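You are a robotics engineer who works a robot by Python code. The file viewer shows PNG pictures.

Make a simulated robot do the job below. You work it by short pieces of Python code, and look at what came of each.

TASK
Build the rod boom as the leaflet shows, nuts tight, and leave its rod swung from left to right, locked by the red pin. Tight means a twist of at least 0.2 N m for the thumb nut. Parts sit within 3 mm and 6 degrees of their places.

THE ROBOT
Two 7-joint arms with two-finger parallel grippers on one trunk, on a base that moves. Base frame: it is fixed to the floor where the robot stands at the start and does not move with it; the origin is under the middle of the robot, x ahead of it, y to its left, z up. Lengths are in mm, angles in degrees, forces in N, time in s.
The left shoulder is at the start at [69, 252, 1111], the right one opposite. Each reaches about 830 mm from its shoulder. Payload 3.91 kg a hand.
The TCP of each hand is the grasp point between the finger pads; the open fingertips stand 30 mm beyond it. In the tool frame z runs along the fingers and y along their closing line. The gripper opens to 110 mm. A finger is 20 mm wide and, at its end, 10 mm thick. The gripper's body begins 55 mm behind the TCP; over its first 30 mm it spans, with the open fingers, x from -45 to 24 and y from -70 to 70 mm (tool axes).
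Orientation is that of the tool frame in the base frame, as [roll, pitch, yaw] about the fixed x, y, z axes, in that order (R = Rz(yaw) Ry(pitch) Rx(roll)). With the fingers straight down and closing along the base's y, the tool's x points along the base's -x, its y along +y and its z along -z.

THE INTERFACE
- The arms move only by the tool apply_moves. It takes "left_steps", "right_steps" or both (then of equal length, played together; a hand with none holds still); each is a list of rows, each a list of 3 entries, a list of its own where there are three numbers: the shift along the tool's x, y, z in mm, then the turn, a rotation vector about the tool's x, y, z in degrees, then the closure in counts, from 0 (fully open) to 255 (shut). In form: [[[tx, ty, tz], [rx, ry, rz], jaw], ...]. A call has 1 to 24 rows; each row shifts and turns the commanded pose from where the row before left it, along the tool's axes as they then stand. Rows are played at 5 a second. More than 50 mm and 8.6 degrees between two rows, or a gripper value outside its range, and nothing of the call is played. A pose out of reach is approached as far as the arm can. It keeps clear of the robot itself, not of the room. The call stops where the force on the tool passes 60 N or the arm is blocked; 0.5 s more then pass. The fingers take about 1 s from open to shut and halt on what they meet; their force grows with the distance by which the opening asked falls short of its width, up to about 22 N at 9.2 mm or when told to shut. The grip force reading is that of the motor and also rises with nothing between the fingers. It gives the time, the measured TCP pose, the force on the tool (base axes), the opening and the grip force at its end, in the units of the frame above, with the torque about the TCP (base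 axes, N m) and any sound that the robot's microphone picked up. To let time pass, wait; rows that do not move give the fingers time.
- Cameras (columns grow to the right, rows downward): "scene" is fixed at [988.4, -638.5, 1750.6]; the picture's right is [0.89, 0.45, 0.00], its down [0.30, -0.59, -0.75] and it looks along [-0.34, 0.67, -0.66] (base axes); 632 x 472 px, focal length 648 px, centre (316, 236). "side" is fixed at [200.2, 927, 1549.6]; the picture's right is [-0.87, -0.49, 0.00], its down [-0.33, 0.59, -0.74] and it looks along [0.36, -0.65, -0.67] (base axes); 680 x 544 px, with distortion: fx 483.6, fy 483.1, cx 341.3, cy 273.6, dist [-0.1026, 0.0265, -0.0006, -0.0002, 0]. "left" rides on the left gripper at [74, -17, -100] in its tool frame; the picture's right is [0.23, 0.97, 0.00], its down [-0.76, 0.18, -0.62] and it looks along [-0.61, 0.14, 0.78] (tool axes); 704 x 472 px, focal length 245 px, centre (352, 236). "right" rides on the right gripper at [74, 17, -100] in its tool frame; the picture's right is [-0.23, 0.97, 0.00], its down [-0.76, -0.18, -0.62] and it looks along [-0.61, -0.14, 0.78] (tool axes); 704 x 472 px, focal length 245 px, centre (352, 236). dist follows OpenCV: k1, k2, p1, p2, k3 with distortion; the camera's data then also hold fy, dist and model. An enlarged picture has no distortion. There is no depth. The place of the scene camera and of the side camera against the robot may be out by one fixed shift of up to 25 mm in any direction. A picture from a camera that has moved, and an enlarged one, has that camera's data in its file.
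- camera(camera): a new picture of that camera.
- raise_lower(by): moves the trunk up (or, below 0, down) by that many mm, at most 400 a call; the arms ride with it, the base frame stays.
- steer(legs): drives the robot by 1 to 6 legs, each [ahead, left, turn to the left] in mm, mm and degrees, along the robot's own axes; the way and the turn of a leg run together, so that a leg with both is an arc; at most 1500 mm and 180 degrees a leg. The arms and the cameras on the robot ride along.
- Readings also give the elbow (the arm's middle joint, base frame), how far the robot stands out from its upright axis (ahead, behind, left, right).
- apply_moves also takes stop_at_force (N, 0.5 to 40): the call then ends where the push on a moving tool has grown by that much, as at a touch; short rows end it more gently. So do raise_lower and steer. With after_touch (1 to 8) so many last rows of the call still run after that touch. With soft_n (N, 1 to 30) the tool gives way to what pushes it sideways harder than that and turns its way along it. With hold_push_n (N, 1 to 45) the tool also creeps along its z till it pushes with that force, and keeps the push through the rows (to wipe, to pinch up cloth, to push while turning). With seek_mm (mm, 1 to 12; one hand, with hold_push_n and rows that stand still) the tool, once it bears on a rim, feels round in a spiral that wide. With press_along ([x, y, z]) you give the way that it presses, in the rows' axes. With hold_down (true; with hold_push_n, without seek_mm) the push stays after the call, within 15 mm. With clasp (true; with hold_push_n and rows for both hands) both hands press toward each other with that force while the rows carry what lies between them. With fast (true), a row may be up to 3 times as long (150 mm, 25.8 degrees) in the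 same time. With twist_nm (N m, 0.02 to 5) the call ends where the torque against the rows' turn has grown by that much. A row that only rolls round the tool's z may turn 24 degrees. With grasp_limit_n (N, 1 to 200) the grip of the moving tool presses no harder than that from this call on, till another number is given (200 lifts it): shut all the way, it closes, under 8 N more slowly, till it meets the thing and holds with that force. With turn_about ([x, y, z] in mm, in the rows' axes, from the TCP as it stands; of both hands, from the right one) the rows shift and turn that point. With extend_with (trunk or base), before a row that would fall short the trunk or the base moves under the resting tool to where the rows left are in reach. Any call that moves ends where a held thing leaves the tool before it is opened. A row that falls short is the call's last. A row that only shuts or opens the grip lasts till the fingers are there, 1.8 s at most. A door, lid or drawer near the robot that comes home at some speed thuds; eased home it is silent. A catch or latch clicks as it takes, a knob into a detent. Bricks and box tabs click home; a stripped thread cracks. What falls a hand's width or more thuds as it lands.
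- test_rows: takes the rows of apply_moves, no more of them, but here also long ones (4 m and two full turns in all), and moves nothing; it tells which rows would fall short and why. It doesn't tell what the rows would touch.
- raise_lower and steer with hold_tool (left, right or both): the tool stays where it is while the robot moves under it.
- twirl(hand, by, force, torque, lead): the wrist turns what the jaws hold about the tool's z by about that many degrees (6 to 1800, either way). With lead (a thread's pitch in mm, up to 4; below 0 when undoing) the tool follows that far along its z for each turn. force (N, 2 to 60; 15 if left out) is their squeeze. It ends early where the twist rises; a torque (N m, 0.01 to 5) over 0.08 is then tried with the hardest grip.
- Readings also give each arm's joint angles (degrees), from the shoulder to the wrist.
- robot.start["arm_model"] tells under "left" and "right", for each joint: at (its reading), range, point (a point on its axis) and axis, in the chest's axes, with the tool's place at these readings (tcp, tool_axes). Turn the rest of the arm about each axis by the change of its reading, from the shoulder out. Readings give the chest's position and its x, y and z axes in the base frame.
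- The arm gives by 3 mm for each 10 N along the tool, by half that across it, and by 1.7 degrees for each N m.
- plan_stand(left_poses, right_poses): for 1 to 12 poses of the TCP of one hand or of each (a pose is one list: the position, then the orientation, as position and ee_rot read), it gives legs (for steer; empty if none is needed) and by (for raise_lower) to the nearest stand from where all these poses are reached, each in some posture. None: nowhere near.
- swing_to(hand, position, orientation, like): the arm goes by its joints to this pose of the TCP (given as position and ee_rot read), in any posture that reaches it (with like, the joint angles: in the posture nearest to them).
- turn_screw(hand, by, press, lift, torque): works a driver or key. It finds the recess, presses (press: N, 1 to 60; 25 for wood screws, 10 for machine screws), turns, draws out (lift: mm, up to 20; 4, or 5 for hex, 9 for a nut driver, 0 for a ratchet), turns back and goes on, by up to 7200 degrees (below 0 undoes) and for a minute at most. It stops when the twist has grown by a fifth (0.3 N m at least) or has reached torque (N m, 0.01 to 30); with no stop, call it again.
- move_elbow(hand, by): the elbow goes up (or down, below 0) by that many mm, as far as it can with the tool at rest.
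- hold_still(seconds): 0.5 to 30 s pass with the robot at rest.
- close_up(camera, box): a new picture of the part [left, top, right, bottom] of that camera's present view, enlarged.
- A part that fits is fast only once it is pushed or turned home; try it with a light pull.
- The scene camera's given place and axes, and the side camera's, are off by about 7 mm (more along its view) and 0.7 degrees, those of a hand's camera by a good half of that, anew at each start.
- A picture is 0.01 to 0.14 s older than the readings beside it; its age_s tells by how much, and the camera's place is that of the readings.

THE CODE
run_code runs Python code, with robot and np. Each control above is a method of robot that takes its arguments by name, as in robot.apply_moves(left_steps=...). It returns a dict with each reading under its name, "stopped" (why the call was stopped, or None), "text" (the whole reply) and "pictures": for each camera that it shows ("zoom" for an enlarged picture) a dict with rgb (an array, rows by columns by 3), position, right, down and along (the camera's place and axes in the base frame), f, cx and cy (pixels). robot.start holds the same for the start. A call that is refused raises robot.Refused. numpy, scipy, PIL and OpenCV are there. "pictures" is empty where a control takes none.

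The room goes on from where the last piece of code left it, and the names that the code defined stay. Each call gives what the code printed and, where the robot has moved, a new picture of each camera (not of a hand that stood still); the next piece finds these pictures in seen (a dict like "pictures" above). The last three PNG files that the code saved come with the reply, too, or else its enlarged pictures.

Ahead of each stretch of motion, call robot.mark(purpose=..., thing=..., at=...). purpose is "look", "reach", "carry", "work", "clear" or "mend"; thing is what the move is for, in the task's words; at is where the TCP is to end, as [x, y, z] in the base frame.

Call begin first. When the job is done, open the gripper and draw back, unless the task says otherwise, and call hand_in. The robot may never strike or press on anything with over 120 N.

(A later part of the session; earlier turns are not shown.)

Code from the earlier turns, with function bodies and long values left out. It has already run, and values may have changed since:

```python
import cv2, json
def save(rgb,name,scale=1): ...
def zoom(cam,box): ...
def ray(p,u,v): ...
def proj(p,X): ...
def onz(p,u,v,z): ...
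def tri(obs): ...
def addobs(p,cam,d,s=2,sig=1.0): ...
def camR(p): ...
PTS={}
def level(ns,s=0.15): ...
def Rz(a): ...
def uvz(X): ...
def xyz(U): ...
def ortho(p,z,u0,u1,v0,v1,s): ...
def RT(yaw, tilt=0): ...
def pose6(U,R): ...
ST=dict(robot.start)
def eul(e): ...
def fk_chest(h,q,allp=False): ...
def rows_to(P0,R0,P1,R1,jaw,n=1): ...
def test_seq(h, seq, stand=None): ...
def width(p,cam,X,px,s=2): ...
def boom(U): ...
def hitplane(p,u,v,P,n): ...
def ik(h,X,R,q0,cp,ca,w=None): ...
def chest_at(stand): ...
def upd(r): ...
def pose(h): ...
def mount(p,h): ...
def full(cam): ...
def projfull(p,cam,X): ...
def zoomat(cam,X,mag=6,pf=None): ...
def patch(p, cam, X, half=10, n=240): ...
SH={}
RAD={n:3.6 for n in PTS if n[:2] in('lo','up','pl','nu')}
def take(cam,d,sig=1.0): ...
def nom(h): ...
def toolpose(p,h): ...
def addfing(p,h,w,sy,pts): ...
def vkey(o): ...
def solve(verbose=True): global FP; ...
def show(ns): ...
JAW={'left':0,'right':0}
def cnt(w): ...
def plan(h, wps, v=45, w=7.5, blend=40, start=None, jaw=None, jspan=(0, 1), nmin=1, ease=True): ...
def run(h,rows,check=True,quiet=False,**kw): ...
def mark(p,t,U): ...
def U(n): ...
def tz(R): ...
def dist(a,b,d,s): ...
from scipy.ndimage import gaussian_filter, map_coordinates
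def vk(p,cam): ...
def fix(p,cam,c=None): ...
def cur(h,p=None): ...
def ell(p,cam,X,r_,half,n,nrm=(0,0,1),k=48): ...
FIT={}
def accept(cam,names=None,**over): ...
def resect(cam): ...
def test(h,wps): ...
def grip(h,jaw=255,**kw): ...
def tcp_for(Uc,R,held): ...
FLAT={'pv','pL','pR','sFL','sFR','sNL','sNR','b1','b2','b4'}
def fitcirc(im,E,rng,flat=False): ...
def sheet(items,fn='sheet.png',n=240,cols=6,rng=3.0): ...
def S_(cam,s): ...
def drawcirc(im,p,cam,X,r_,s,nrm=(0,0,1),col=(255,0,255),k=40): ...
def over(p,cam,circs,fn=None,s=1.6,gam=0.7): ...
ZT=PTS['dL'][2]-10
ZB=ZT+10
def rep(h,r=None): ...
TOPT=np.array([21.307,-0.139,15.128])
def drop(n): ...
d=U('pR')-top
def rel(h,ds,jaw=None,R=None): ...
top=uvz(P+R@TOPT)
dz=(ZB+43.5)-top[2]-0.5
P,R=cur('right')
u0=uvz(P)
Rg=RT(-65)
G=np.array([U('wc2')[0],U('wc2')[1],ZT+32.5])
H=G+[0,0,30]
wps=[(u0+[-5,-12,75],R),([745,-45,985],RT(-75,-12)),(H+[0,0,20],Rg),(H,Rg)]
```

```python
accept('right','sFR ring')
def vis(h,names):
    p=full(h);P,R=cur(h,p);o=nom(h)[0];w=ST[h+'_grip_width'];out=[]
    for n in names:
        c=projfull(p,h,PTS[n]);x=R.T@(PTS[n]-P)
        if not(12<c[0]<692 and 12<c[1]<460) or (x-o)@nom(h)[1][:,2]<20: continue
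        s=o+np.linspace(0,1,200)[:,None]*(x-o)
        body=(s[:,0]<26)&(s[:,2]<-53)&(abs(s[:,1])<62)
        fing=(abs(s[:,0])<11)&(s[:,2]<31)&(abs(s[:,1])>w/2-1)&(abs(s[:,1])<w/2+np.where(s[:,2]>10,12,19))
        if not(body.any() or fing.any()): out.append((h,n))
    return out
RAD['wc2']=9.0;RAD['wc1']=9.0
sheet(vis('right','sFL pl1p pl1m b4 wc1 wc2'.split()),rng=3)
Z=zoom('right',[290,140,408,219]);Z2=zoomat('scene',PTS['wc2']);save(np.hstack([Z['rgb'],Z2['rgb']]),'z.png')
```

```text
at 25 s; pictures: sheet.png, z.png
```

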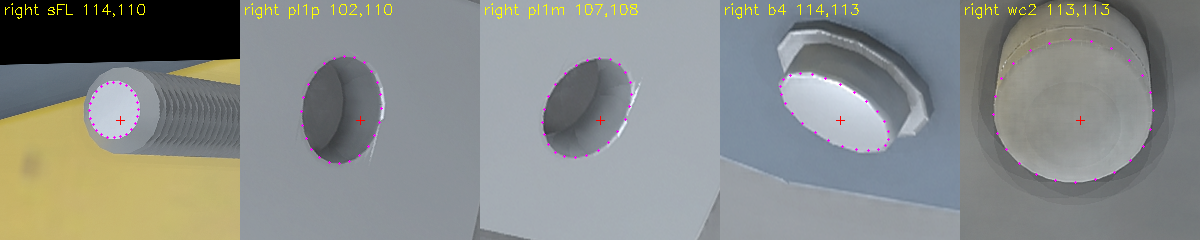

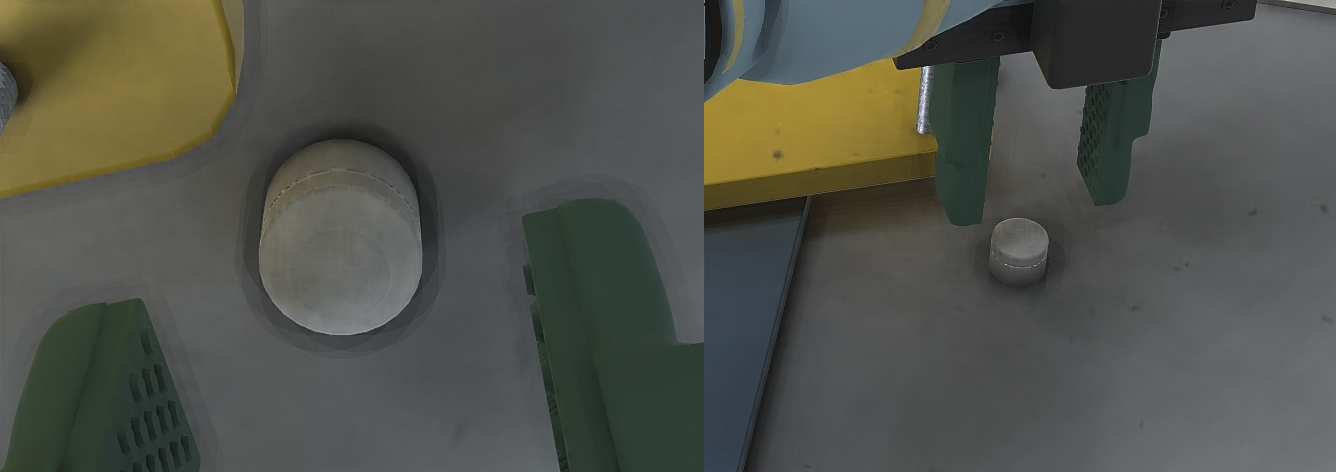

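```python
accept('right','sFL pl1p pl1m b4');resect('right');rep('right')
def locate(cam,name,z=None,c=None):
    p,m,n=SH[(cam,name)];q=m(*(FIT[(cam,name)] if c is None else c));return onz(fix(p,cam),q[0],q[1],PTS[name][2] if z is None else z)
X=locate('right','wc2');print(uvz(X),U('wc2'))
over(Z,'right',[(X,9),(np.array([X[0],X[1],ZT]),9.3)],'z.png')
G=uvz(X);G[2]=ZT+32
r=run('right',plan('right',[(G,Rg)],v=8,jaw=cnt(30)),stop_at_force=5)
if not r['stopped']: r=grip('right')
P,R=cur('right');HELD=R.T@(X-P);print(HELD)
```

```text
view err [ 0.93  0.   -0.56  0.08 -0.1  -0.  ] {'sFR': [0.04, 0.04], 'ring': [0.05, 0.2], 'sFL': [0.02, -0.01], 'pl1p': [0.06, -0.01], 'pl1m': [-0.08, -0.02], 'b4': [-0.1, -0.2]}
right TCP [776.3   11.98 911.56] rpy [  0.    -0.01 -65.14] read [775.1  12.7 913.5] F [-0.3 -0.2 -0.3] M [ 0.03 -0.02 -0.02] w 35.7 gf 0.1 q [120.  23. -94.  85.  91. -87. 127.] t 24.7
[775.11527127  11.20339386 863.22430424] [774.97253515  11.19106943 863.22430424]
right TCP [772.83  11.6  885.23] rpy [ -0.01   0.17 -65.13] read [771.3  10.3 885.6] F [0.4 0.2 0. ] M [ 0.03  0.   -0.01] w 30.3 gf 0.1 q [119.  23. -96.  86.  90. -84. 127.] t 26.6
right TCP [772.82  11.61 885.32] rpy [ -0.01   0.18 -65.13] read [771.3  10.3 885.7] F [-0.2 -0.5  0.1] M [-0.01  0.02  0.01] w 17.0 gf 21.9 q [119.  23. -96.  86.  90. -84. 127.] t 27.4
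  STOP None {'right_mean force': [-0.42, 0.12, 0.08]}
[-1.40142616  1.91352154 22.09347055]
at 27 s; pictures: scene, right, side, z.png
```

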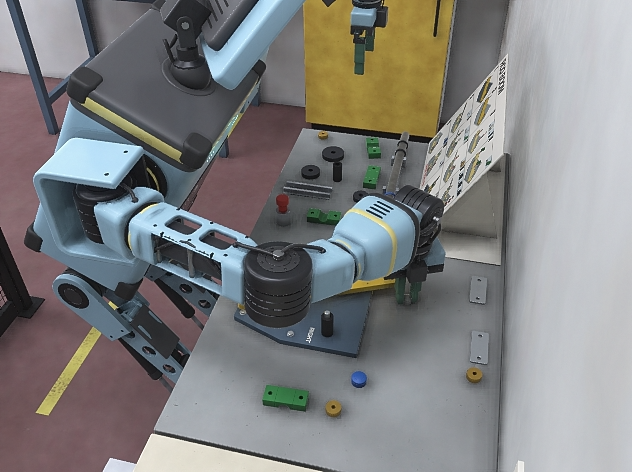

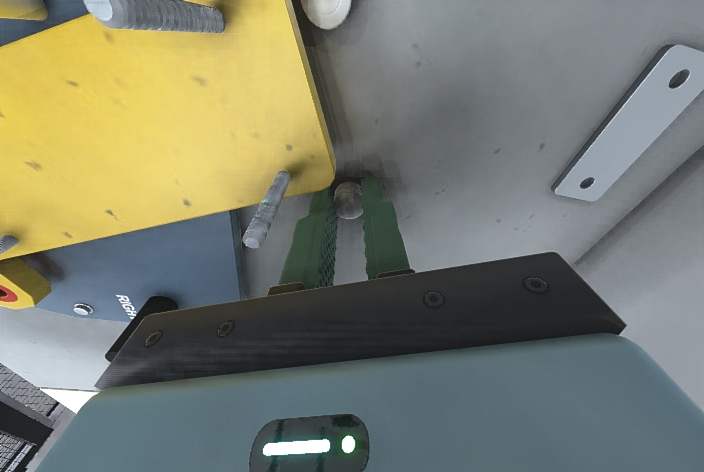

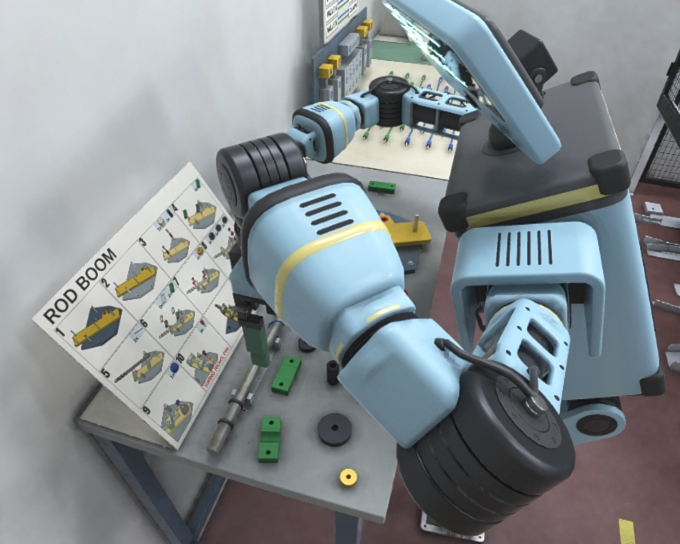

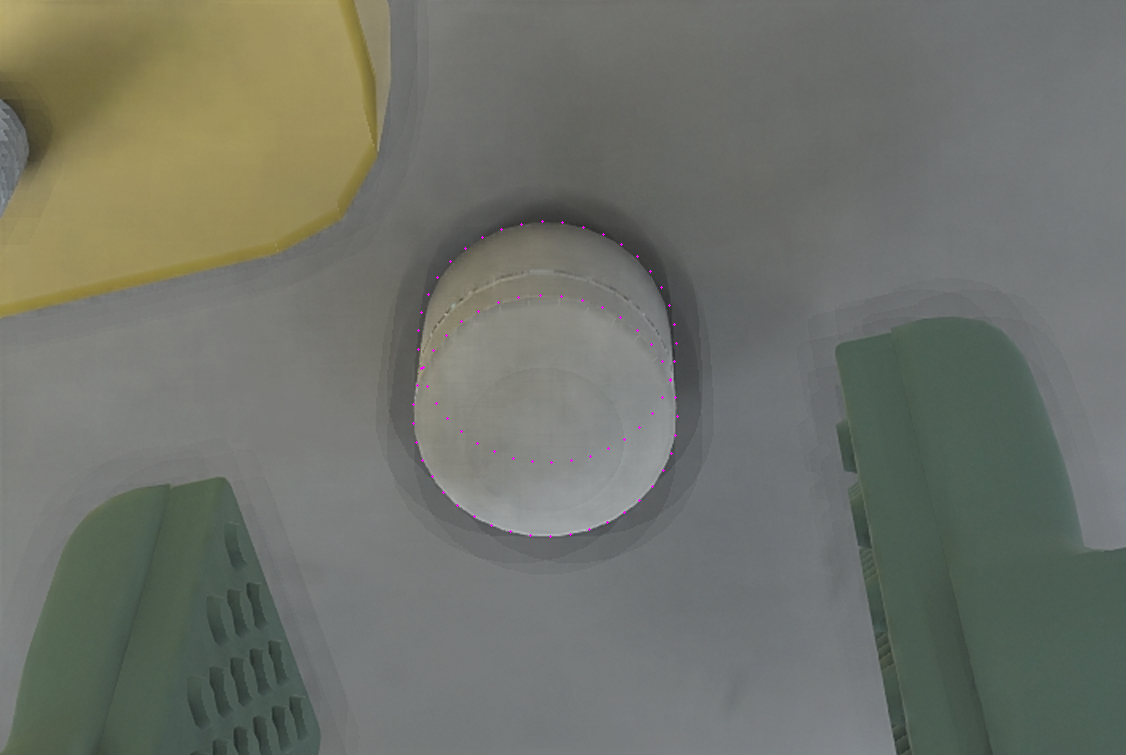

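```python
P,R=cur('right');PTS['held']=P+R@np.array([HELD[0],0,HELD[2]]);RAD['held']=9.0
sheet(vis('right','sFR sFL pl1p pl1m b4'.split())+[('right','held')],rng=2.5)
```

```text
at 27 s; pictures: sheet.png
```

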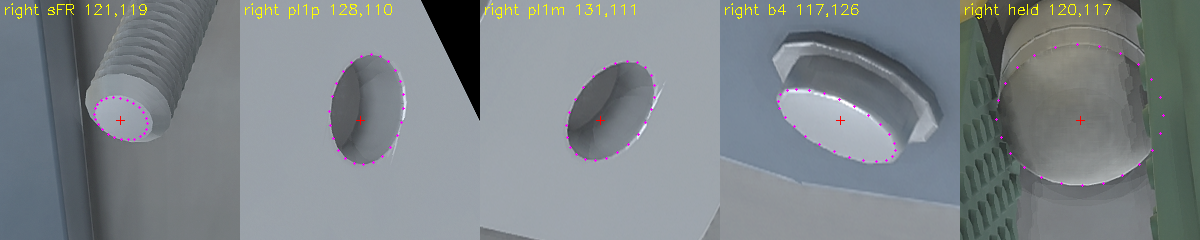

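```python
accept('right','sFR pl1p pl1m b4');resect('right');rep('right')
X=locate('right','held',z=PTS['wc2'][2]);P,R=cur('right');HB=R.T@(np.array([X[0],X[1],ZT])-P);print('cap bottom in tool',HB)
u0=uvz(P);Rp=RT(-50);Hp=tcp_for(U('pR')+[0,0,6],Rp,HB)
mark('carry','white cap to the right post',Hp+[0,0,-17])
r=run('right',plan('right',[(u0+[0,-8,95],R),(Hp+[0,0,25],Rp),(Hp,Rp)],v=30,blend=30))
sheet(vis('right','sNR sNL sFR ring b4 b2 pL pv blue nutA upAf'.split()),rng=3)
```

```text
view err [ 0.44  0.07  0.22  0.04 -0.07  0.09] {'sFR': [0.06, 0.02], 'pl1p': [0.05, -0.04], 'pl1m': [-0.08, 0.05], 'b4': [-0.02, -0.03]}
right TCP [772.54  10.94 884.81] rpy [  0.06   0.11 -65.18] read [771.3  10.3 885.7] F [-0.2 -0.5  0.1] M [-0.01  0.02  0.01] w 17.0 gf 21.9 q [119.  23. -96.  86.  90. -84. 127.] t 27.4
cap bottom in tool [-0.79677371  0.13061963 33.09342709]
right TCP [ 645.9  -112.12  955.5 ] rpy [ -0.19  -0.28 -49.53] read [ 644.7 -112.2  956.9] F [-0.3 -0.4  0.3] M [ 0.02 -0.03  0.02] w 17.0 gf 22.0 q [127.  53. -92. 122.  96. -91. 119.] t 30.0
at 30 s; pictures: scene, right, side, sheet.png
```

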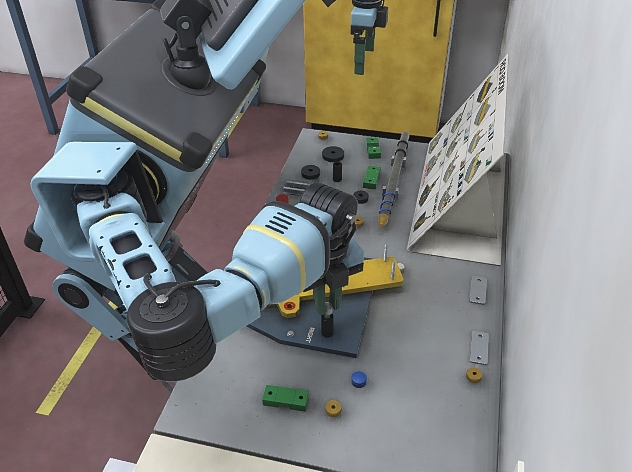

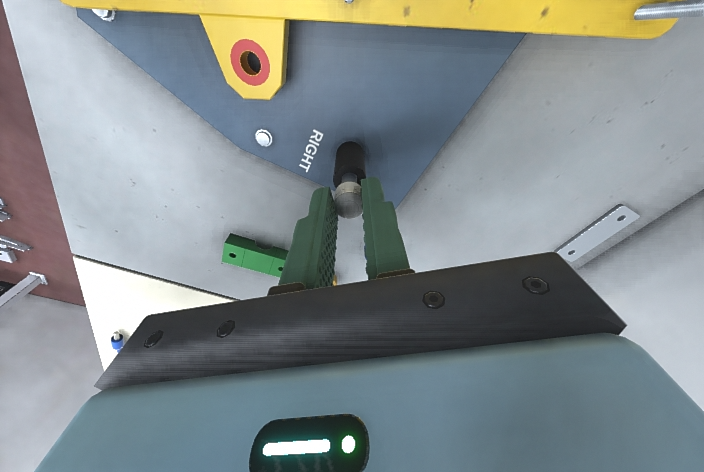

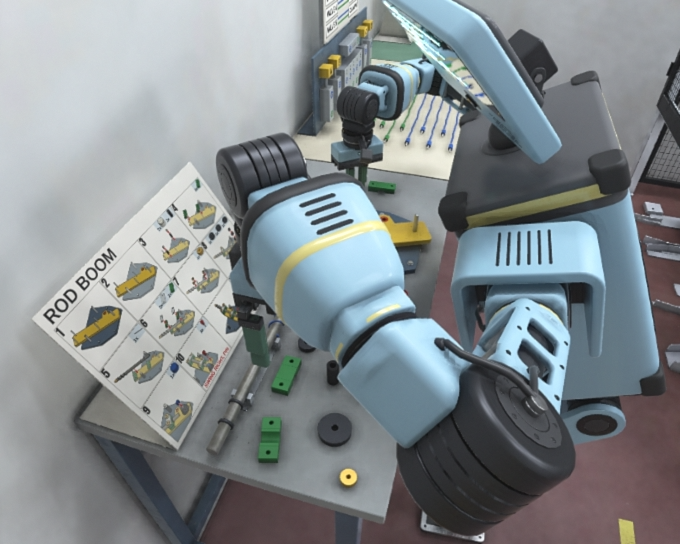

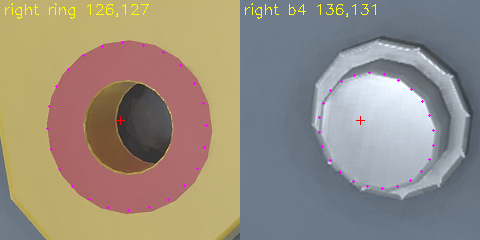

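```python
RAD['ring']=10.25
sheet(S_('right','ring b4 upAn pl2p pl2m sFR'),rng=3)
Z=zoom('right',[290,135,408,225]);Z2=zoomat('scene',PTS['pR']);save(np.hstack([Z['rgb'],Z2['rgb']]),'z.png')
```

```text
at 30 s; pictures: sheet.png, z.png
```

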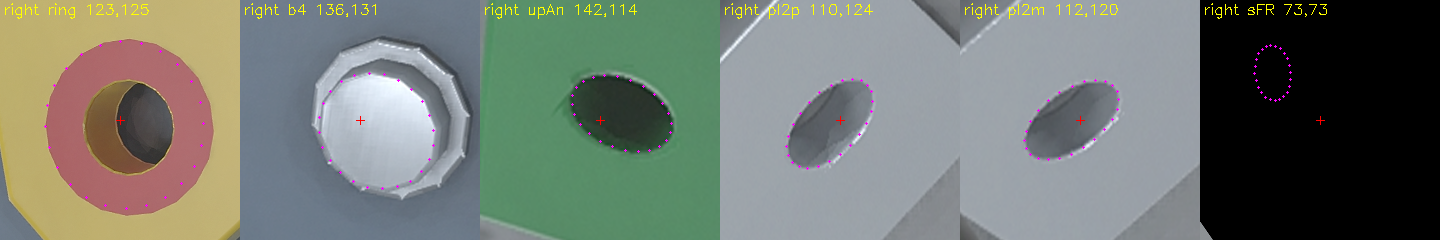

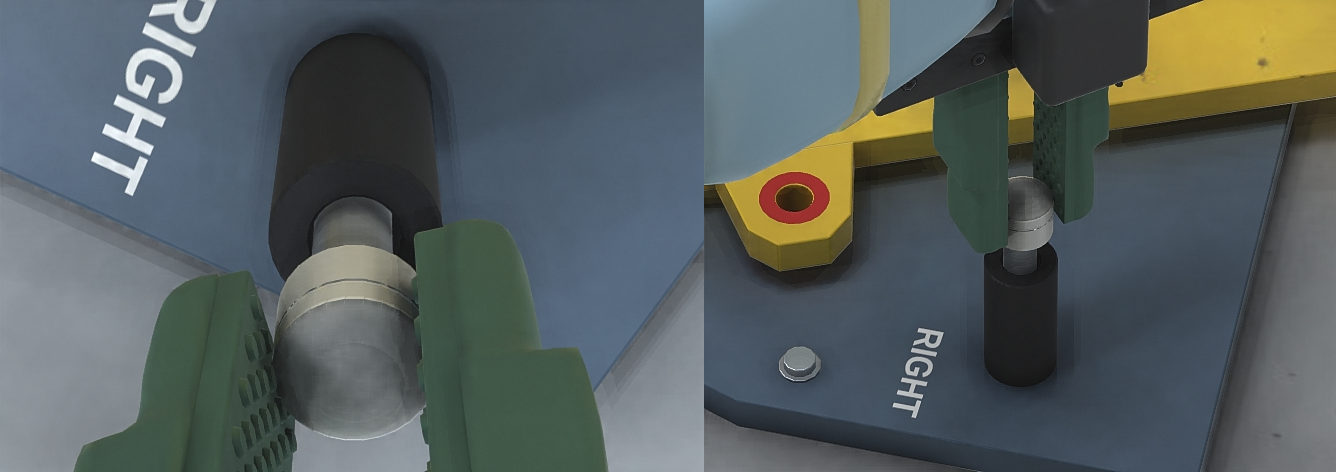

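```python
from scipy.optimize import minimize
def fitcirc(im,E,rng,flat=False):
    g=gaussian_filter(np.log(im.astype(float)+12),(1.5,1.5,0));gy,gx=np.gradient(g,axis=(0,1));n=im.shape[0]
    T=np.roll(E,-1,0)-np.roll(E,1,0);N=np.stack([T[:,1],-T[:,0]],1);N/=np.linalg.norm(N,axis=1)[:,None]
    gm=((gx**2+gy**2).sum(-1))**0.25;I=np.vstack([E*0.75,E[::2]*0.5,E[::4]*0.25])
    def sc(c,k):
        P=c[:,None,:]+k*E[None]-0.5;s=0
        for ch in range(3):
            s=s+(map_coordinates(gx[...,ch],[P[...,1],P[...,0]],order=1)*N[:,0]+map_coordinates(gy[...,ch],[P[...,1],P[...,0]],order=1)*N[:,1])**2
        s=(s**0.25).mean(1)
        if flat:
            Q=c[:,None,:]+I[None]-0.5;s=s-1.5*map_coordinates(gm,[Q[...,1],Q[...,0]],order=1).mean(1)
        return s
    c=np.array([n/2,n/2]);k=1
    for R_,st,ks in((rng,2,[1]),(7,1,[.94,.97,1,1.03,1.06]),(1,0.25,None)):
        a=np.arange(-R_,R_+.01,st);C=c+np.stack(np.meshgrid(a,a),-1).reshape(-1,2);ks=[k-.015,k,k+.015] if ks is None else ks
        s=np.array([sc(C,kk) for kk in ks]);i,j=np.unravel_index(s.argmax(),s.shape);c=C[j];k=ks[i]
    return c,k
def sheet(items,fn='sheet.png',n=240,cols=6,rng=3.0):
    SH.clear();FIT.clear();ims=[];pf={}
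    for cam,name in items:
        if cam not in pf: pf[cam]=full(cam)
        r_=RAD.get(name,3);half=max(8,r_+rng+1.5)
        X=PTS[name];p=zoomat(cam,X,6,pf[cam]);im,m=patch(p,cam,X,half,n);SH[(cam,name)]=(p,m,n)
        E=ell(p,cam,X,r_,half,n);c,k=fitcirc(im,E,rng*n/2/half,name in FLAT);FIT[(cam,name)]=c
        im=np.clip(255*(im/255.)**0.7,0,255).astype(np.uint8).copy()
        for e in E[::2]: cv2.circle(im,tuple(int(x) for x in c+k*e),1,(255,0,255),-1)
        cv2.drawMarker(im,(n//2,n//2),(255,0,0),0,8,1);cv2.putText(im,f'{cam} {name} {c[0]:.0f},{c[1]:.0f} r{k*r_:.1f}',(3,14),0,0.5,(255,255,0),1);ims.append(im)
    cols=min(cols,len(ims))
    while len(ims)%cols: ims.append(np.zeros_like(ims[0]))
    save(np.vstack([np.hstack(ims[i:i+cols]) for i in range(0,len(ims),cols)]),fn)
RAD['ring']=10.85
sheet(S_('right','ring b4 upAn pl2p pl2m'),rng=3);accept('right');resect('right');rep('right')
P,R=cur('right');cb=P+R@HB;print('cap bottom - post',uvz(cb)-U('pR'))
cs=[(cb,9),(cb+[0,0,11.5],9),(np.array([*PTS['pR'][:2],ZB+43.5]),5),(PTS['pR']-[0,0,1],5)]
save(np.hstack([over(Z,'right',cs,s=1.2),over(Z2,'scene',cs,s=1.2)]),'z.png')
```

```text
view err [-0.2  -0.18 -1.53 -0.03 -0.09  0.05] {'ring': [0.18, 0.06], 'b4': [-0.2, -0.53], 'upAn': [0.01, 0.08], 'pl2p': [0.01, 0.03], 'pl2m': [-0.01, -0.01]}
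right TCP [ 644.75 -111.4   956.79] rpy [ -0.25  -0.34 -49.51] read [ 644.7 -112.2  956.9] F [-0.3 -0.4  0.3] M [ 0.02 -0.03  0.02] w 17.0 gf 22.0 q [127.  53. -92. 122.  96. -91. 119.] t 30.0
cap bottom - post [ 0.55247663 -0.98749247  6.59559635]
at 30 s; pictures: sheet.png, z.png
```

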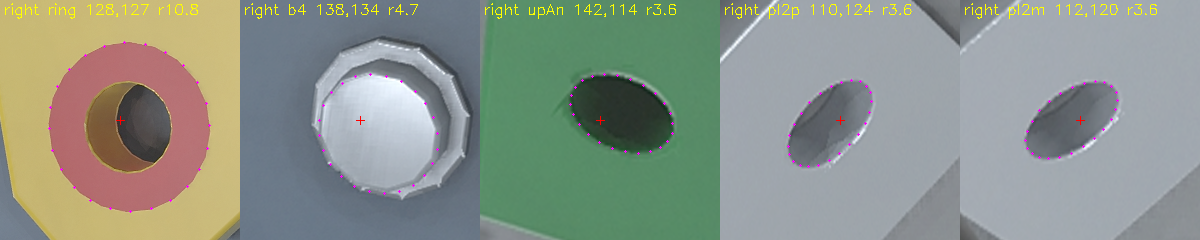

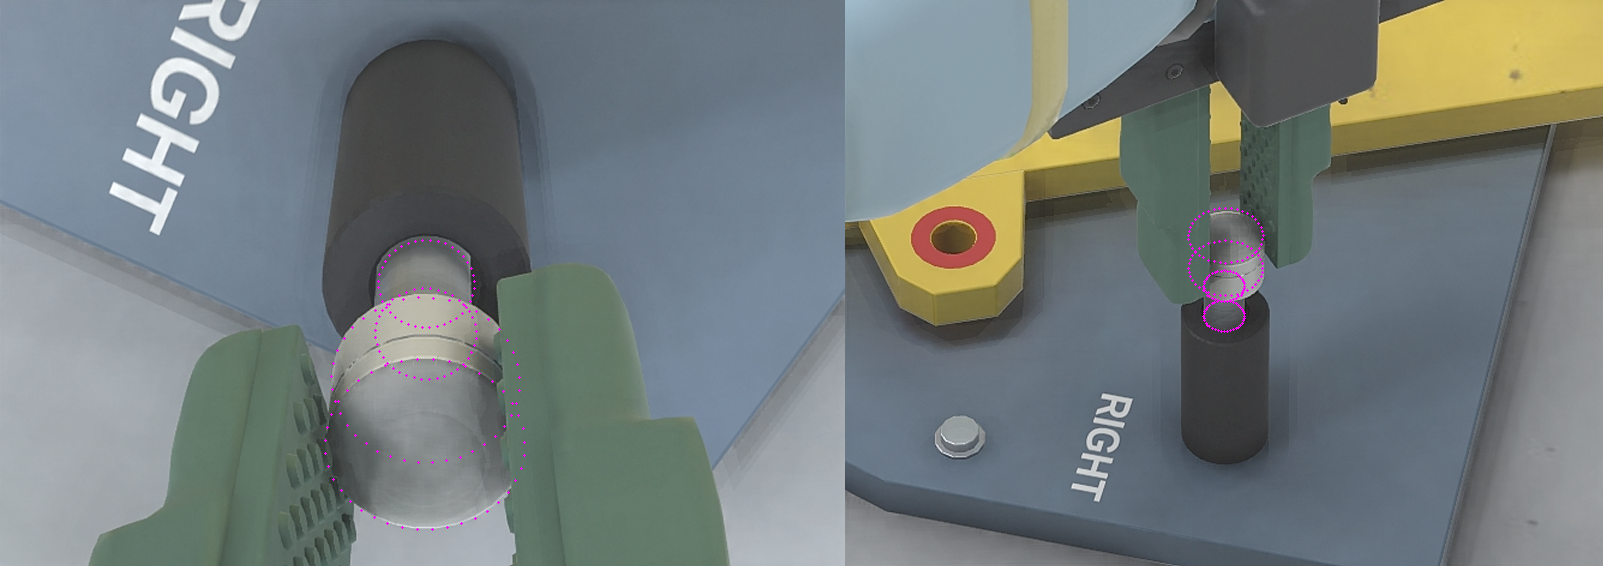

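```python
d=U('pR')-uvz(cb)
r=run('right',rel('right',[[d[0],d[1],-1.5],[0,0,-2]]+[[0,0,-2.5]]*6),stop_at_force=9)
P,R=cur('right');print('cap bottom - post',uvz(P+R@HB)-U('pR'));print(r['text'][-600:])
```

```text
right TCP [ 642.67 -110.02  943.83] rpy [ -0.21  -0.23 -49.64] read [ 643.5 -110.1  944.6] F [ 0.1 -1.8 -1. ] M [ 0.01 -0.04 -0.04] w 17.0 gf 21.6 q [125.  53. -93. 123.  94. -90. 119.] t 32.2
  STOP stopped in row 8 (right hand): the force on the tool changed by as much as was asked; the commanded pose now lies on the row's line, as far along as the tool got {'heard': 'snap', 'stopped in row 8 (right hand)': "the force on the tool changed by as much as was asked; the commanded pose now lies on the row's line, as far along as the tool got"}
cap bottom - post [-1.55154844  0.44699361 -6.35852951]
ight_joint angles: [125.2, 52.7, -92.9, 122.9, 94.0, -90.0, 119.4]
right_elbow: [582.8, -258.0, 1132.0]
right joints allow a turn about the tool's z of: [50.0, -290.0]
trunk travel left (down, up): [-375.0, 139.0]
robot x, y, heading: [187.8, 156.4, 13.0]
stands out: [485.0, 299.0, 628.0, 564.0]
chest position: [235.6, 171.5, 1120.0]
chest axes: [[0.8524, 0.1978, -0.4841], [-0.226, 0.9741, 0.0002], [0.4716, 0.1092, 0.875]]
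heard: snap
stopped in row 8 (right hand): the force on the tool changed by as much as was asked; the commanded pose now lies on the row's line, as far along as the tool got
at 32 s; pictures: scene, right, side
```

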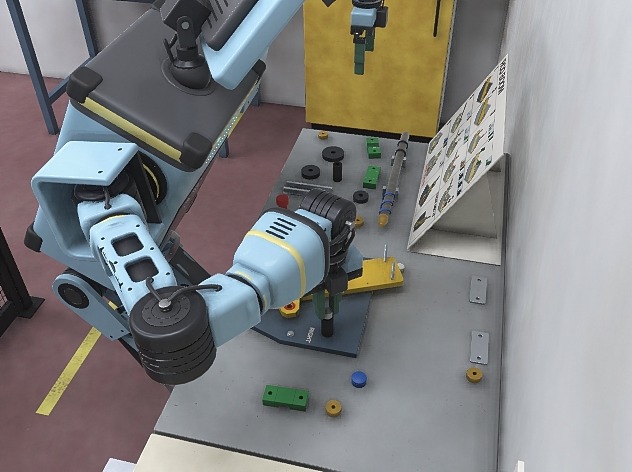

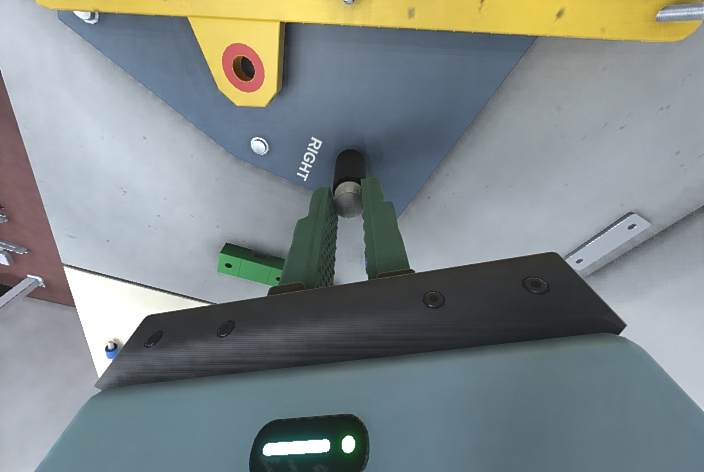

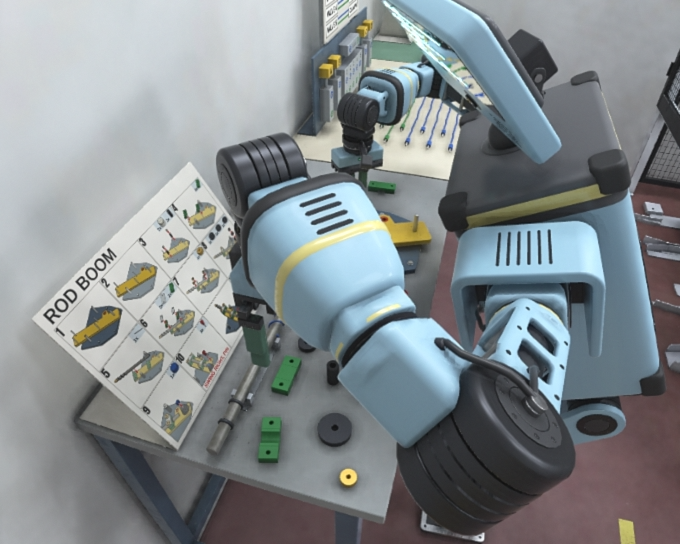

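```python
def say(r): 
    if 'heard' in r: print('HEARD',r['heard'])
mark('work','white cap on the right post',uvz(cur('right')[0]))
r=run('right',rel('right',[[0,0,-1.5]]*5),stop_at_force=15)
P,R=cur('right');print('cap bottom - post',uvz(P+R@HB)-U('pR'))
r=run('right',rel('right',[[0,0,1.0]]*2+[[0,0,0]]*2))
P,R=cur('right');print('cap bottom - post',uvz(P+R@HB)-U('pR'))
Z2=zoomat('scene',PTS['pR']);save(Z2['rgb'],'z.png',1.5)
```

```text
right TCP [ 642.51 -110.88  944.13] rpy [ -0.09  -0.34 -49.68] read [ 643.5 -110.1  944.3] F [ 0.3 -0.3 -0.6] M [ 0.03 -0.07 -0.02] w 17.0 gf 21.5 q [125.  53. -93. 123.  94. -90. 119.] t 33.9
  STOP stopped in row 5 (right hand): the force on the tool changed by as much as was asked; the commanded pose now lies on the row's line, as far along as the tool got {'stopped in row 5 (right hand)': "the force on the tool changed by as much as was asked; the commanded pose now lies on the row's line, as far along as the tool got"}
cap bottom - post [-1.61778184 -0.41076211 -6.05557607]
right TCP [ 642.8  -110.03  945.19] rpy [ -0.27  -0.26 -49.59] read [ 643.5 -110.2  944.4] F [ 0.5  0.3 -6. ] M [ 0.06 -0.09 -0.04] w 17.0 gf 22.1 q [125.  53. -93. 123.  94. -90. 119.] t 34.8
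  STOP None {'right_mean force': [0.51, 0.4, -4.52]}
cap bottom - post [-1.43487548  0.4070143  -5.00040608]
at 35 s; pictures: scene, side, z.png
```

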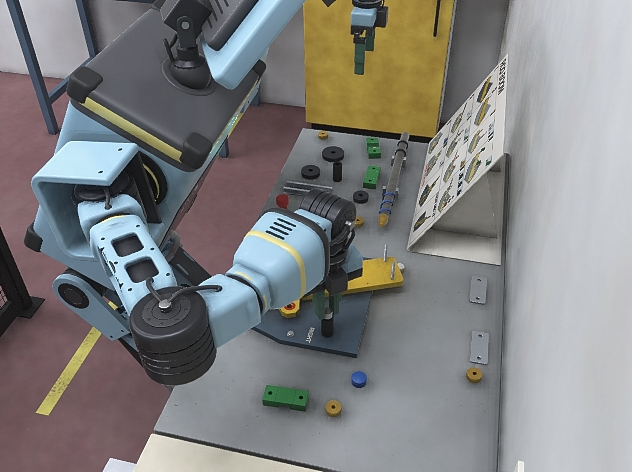

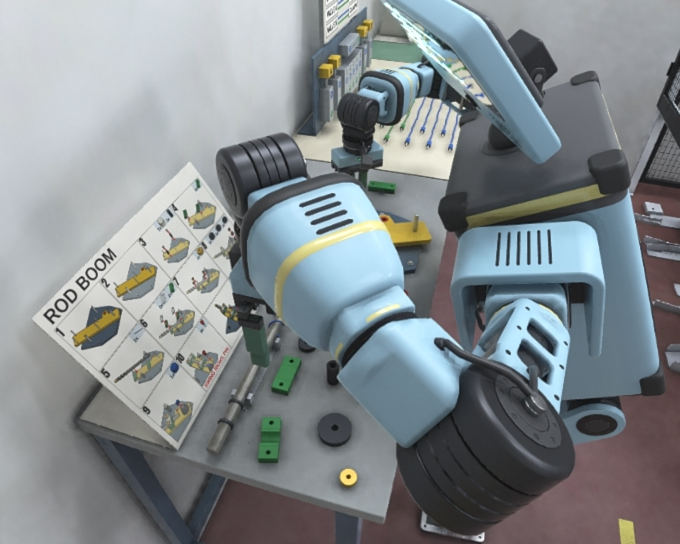

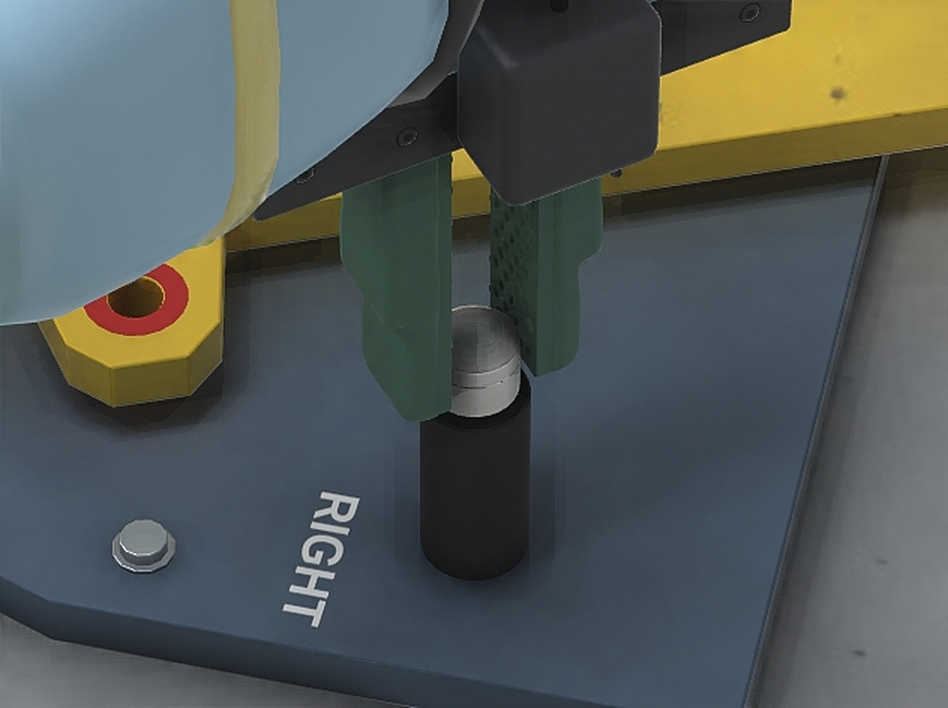

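```python
P,R=cur('right');u0=uvz(P)
def ang(a,b): d=U(b)-U(a);return np.degrees(np.arctan2(d[1],d[0]))
def mid(a,b): return (U(a)+U(b))/2
Rg=RT(ang('upAn','upAf')-90);H=mid('upAn','upAf');H[2]=955
mark('clear','white cap on the right post',H)
r=run('right',[[[0,0,0],[0,0,0],cnt(30)]],check=False,quiet=True)
r=run('right',plan('right',[(u0+[0,0,45],R),(H+[0,0,25],Rg),(H,Rg)],v=35,blend=30,jaw=cnt(88),jspan=(0.3,1)))
CP=np.array(ST['chest position']);CA=np.array(ST['chest axes']).T
H=U('slA');H[2]=985
q0=np.array(ST['left_joint angles'])
for g in([125,66,-78,140,-75,99,-115],[140,66,-95,140,-73,93,-115]):
    q1,e=ik('left',xyz(H),RT(25),np.array(g,float),CP,CA);print(q1.round(),e)
    for t in np.linspace(0,1,6):
        P,R,pts,_=fk_chest('left',q0+(q1-q0)*t,True);print(uvz(CA@P+CP).round(),(CA@R)[:,2].round(2),uvz(CA@pts[3]+CP).round())
Z2=zoomat('scene',PTS['pR']);save(Z2['rgb'],'z.png',1.5)
```

```text
right TCP [ 610.85 -258.8   955.7 ] rpy [  0.21   0.01 -86.56] read [ 608.7 -260.1  956.2] F [ 0.5 -0.2  1. ] M [0.   0.01 0.  ] w 87.3 gf 0.0 q [124.  79. -89. 126.  94. -94. 133.] t 38.1
[124.  66. -81. 140. -78.  97. -80.] 0.0016473101844587865
[ 591.  483. 1134.] [ 0. -0. -1.] [ 353.  663. 1246.]
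[ 566.  522. 1094.] [ 0.03 -0.06 -1.  ] [ 308.  686. 1200.]
[ 557.  513. 1047.] [ 0.04 -0.16 -0.99] [ 305.  697. 1143.]
[ 562.  467. 1011.] [ 0.03 -0.21 -0.98] [ 340.  695. 1101.]
[564. 410. 993.] [ 0.   -0.17 -0.99] [ 396.  681. 1095.]
[557. 371. 985.] [-0. -0. -1.] [ 449.  657. 1130.]
[140.  66. -98. 140. -76.  91. -82.] 0.001594684331795604
[ 591.  483. 1134.] [ 0. -0. -1.] [ 353.  663. 1246.]
[ 566.  523. 1093.] [ 0.04 -0.08 -1.  ] [ 304.  687. 1199.]
[ 561.  508. 1045.] [ 0.07 -0.19 -0.98] [ 303.  697. 1141.]
[ 567.  454. 1011.] [ 0.05 -0.25 -0.97] [ 343.  694. 1105.]
[567. 397. 994.] [ 0.02 -0.19 -0.98] [ 399.  680. 1111.]
[557. 371. 985.] [-0. -0. -1.] [ 441.  657. 1163.]
at 38 s; pictures: scene, right, side, z.png
```

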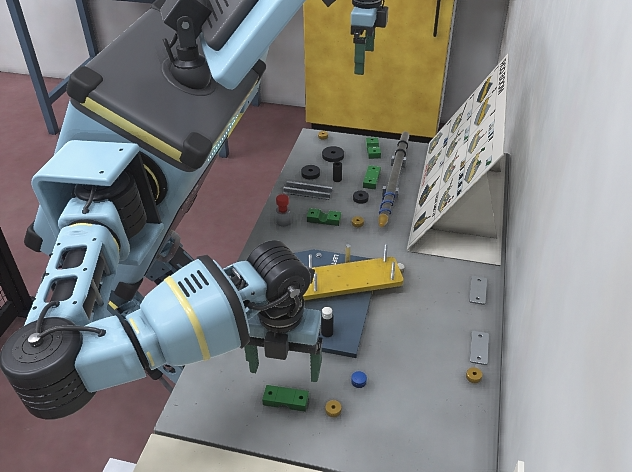

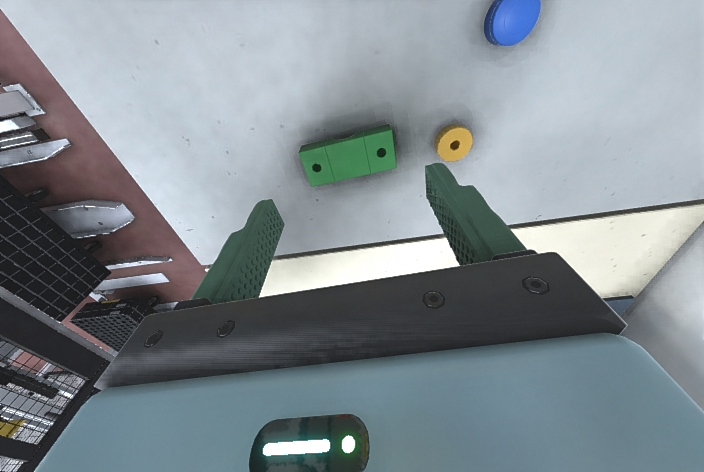

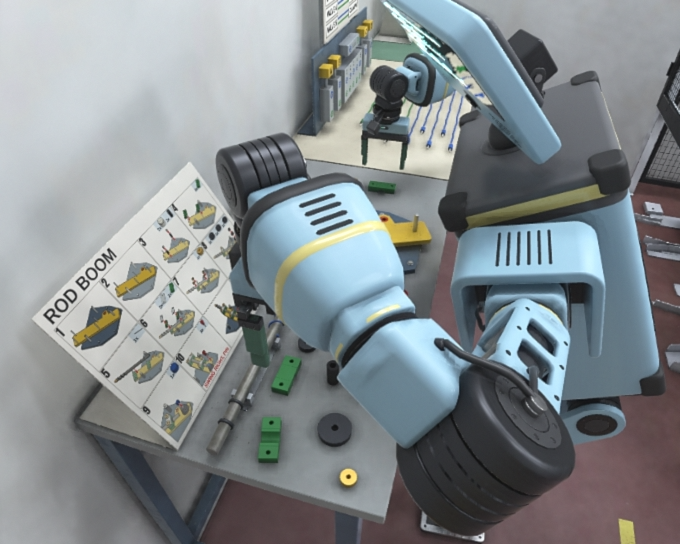

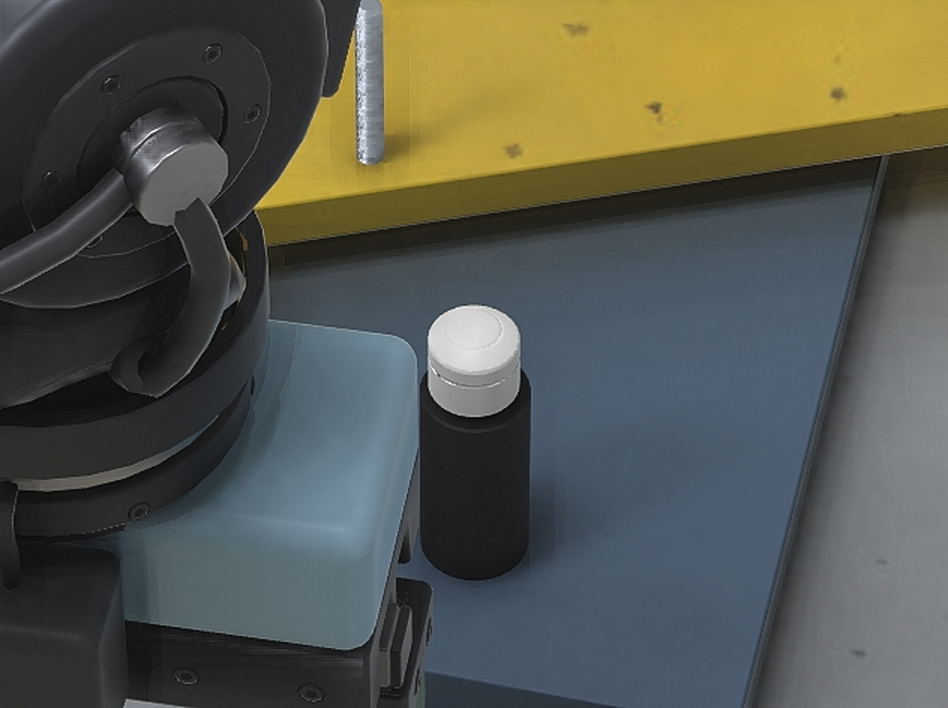

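```python
mark('reach','second black sleeve',[H[0],H[1],908])
p6=pose6(H,RT(25))
r=upd(robot.swing_to(hand='left',position=p6[:3],orientation=p6[3:],like=[124,66,-81,140,-78,97,-80]));rep('left',r)
RAD['slA']=10.9
sheet(vis('left','slA dM dL dS upBm upBp loAn loAf nutB loBm loBp'.split()),rng=3.5)
```

```text
left TCP [558.17 371.84 983.56] rpy [-0.2   0.06 25.26] read [557.3 370.6 985.8] F [-0.7  0.1 -0.1] M [ 0.01  0.01 -0.02] w 109.9 gf 0.0 q [127.  67. -84. 140. -77.  96. -80.] t 43.0
at 43 s; pictures: scene, left, side, sheet.png
```

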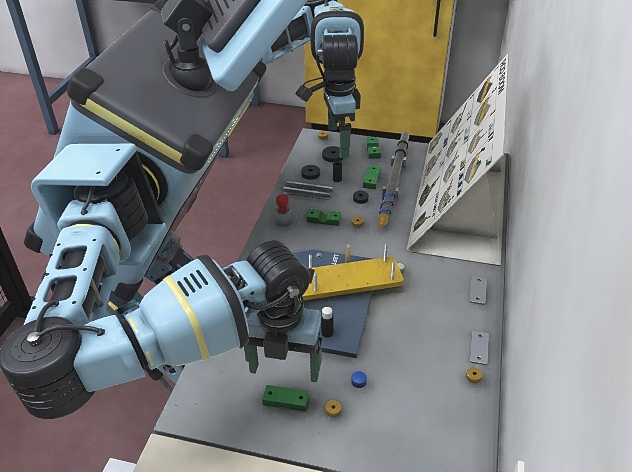

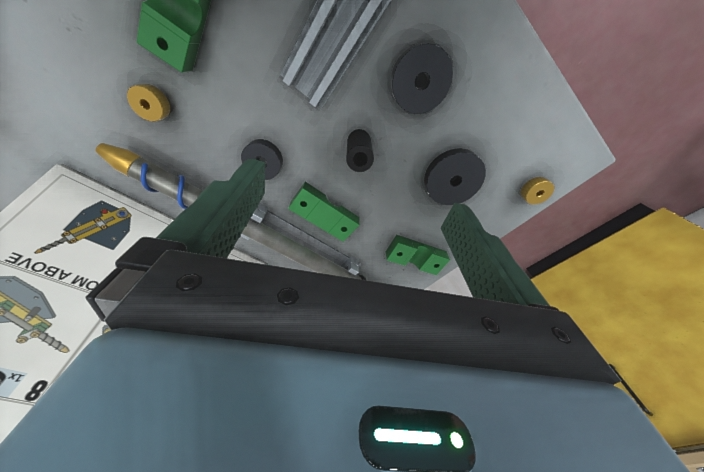

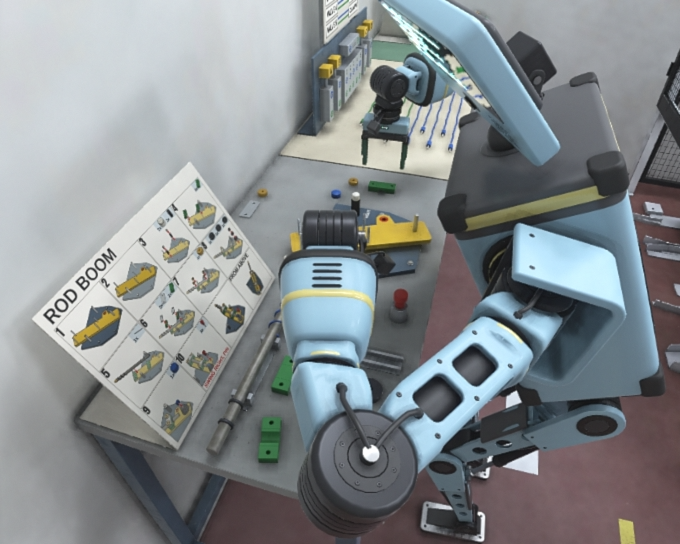

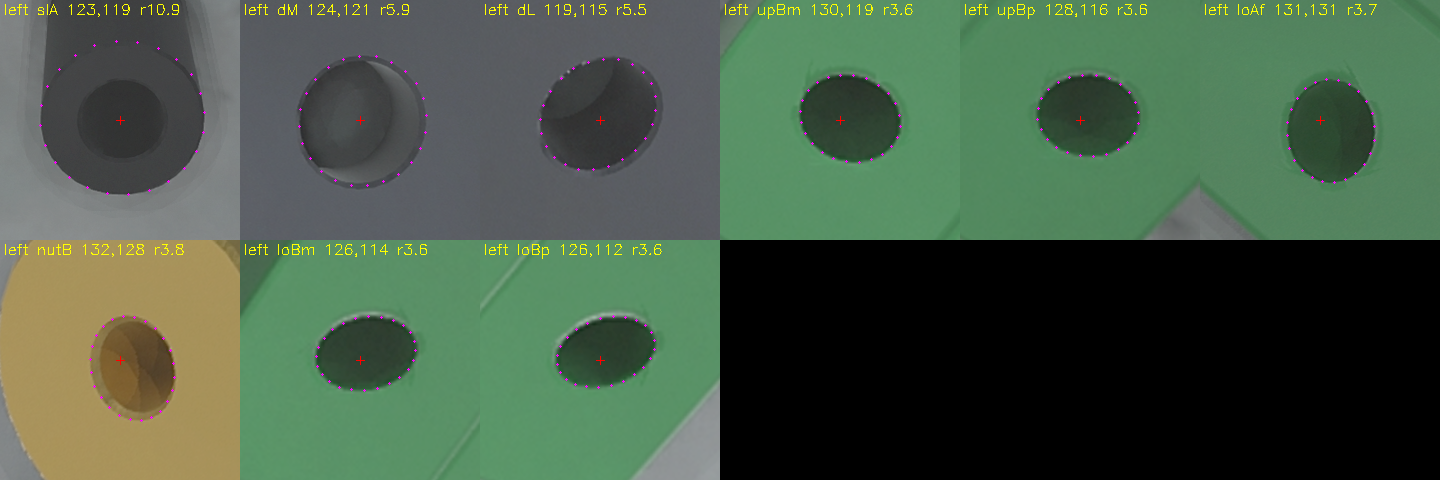

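```python
accept('left','slA dM upBm upBp loAf nutB loBm loBp');resect('left');rep('left')
LS1=[([557,371,908],RT(25)),([645,70,980],RT(25)),([645,70,920],RT(25)),([747,92,884],RT(25)),([645,70,950],RT(25)),([561,216,886],RT(92)),([593,-8,915],RT(25)),([618,515,886],RT(16)),([729,55,915],RT(25)),([692,370,895],RT(90)),([690,38,920],RT(205)),([660,200,1000],RT(100))]
print(test('left',LS1))
G=U('slA')+[0,0,30-16];Rg=RT(25)
r=run('left',plan('left',[(G+[0,0,25],Rg),(G,Rg)],v=16,jaw=cnt(38),jspan=(0,0.7)))
sheet(vis('left','slA dM dL dS upBm upBp loAn loAf nutB loBm loBp'.split()),rng=3.5)
```

```text
view err [-0.23  0.35 -1.01  0.01 -0.08  0.09] {'slA': [0.03, 0.09], 'dM': [-0.29, 0.09], 'upBm': [0.02, 0.01], 'upBp': [0.04, 0.03], 'loAf': [-0.06, -0.14], 'nutB': [0.05, -0.06], 'loBm': [0.05, -0.01], 'loBp': [0.01, -0.01]}
left TCP [558.13 371.3  984.55] rpy [-0.21  0.07 25.14] read [557.3 370.6 985.8] F [-0.7  0.1 -0.1] M [ 0.01  0.01 -0.02] w 109.9 gf 0.0 q [127.  67. -84. 140. -77.  96. -80.] t 43.0
every row is in reach
left TCP [555.31 371.79 909.8 ] rpy [ 0.25  0.3  24.7 ] read [555.6 371.3 909.2] F [-0.4 -0.1  0.3] M [ 0.02 -0.   -0.01] w 38.0 gf 0.1 q [116.  67. -89. 142. -92.  90. -81.] t 44.7
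at 45 s; pictures: scene, left, side, sheet.png
```

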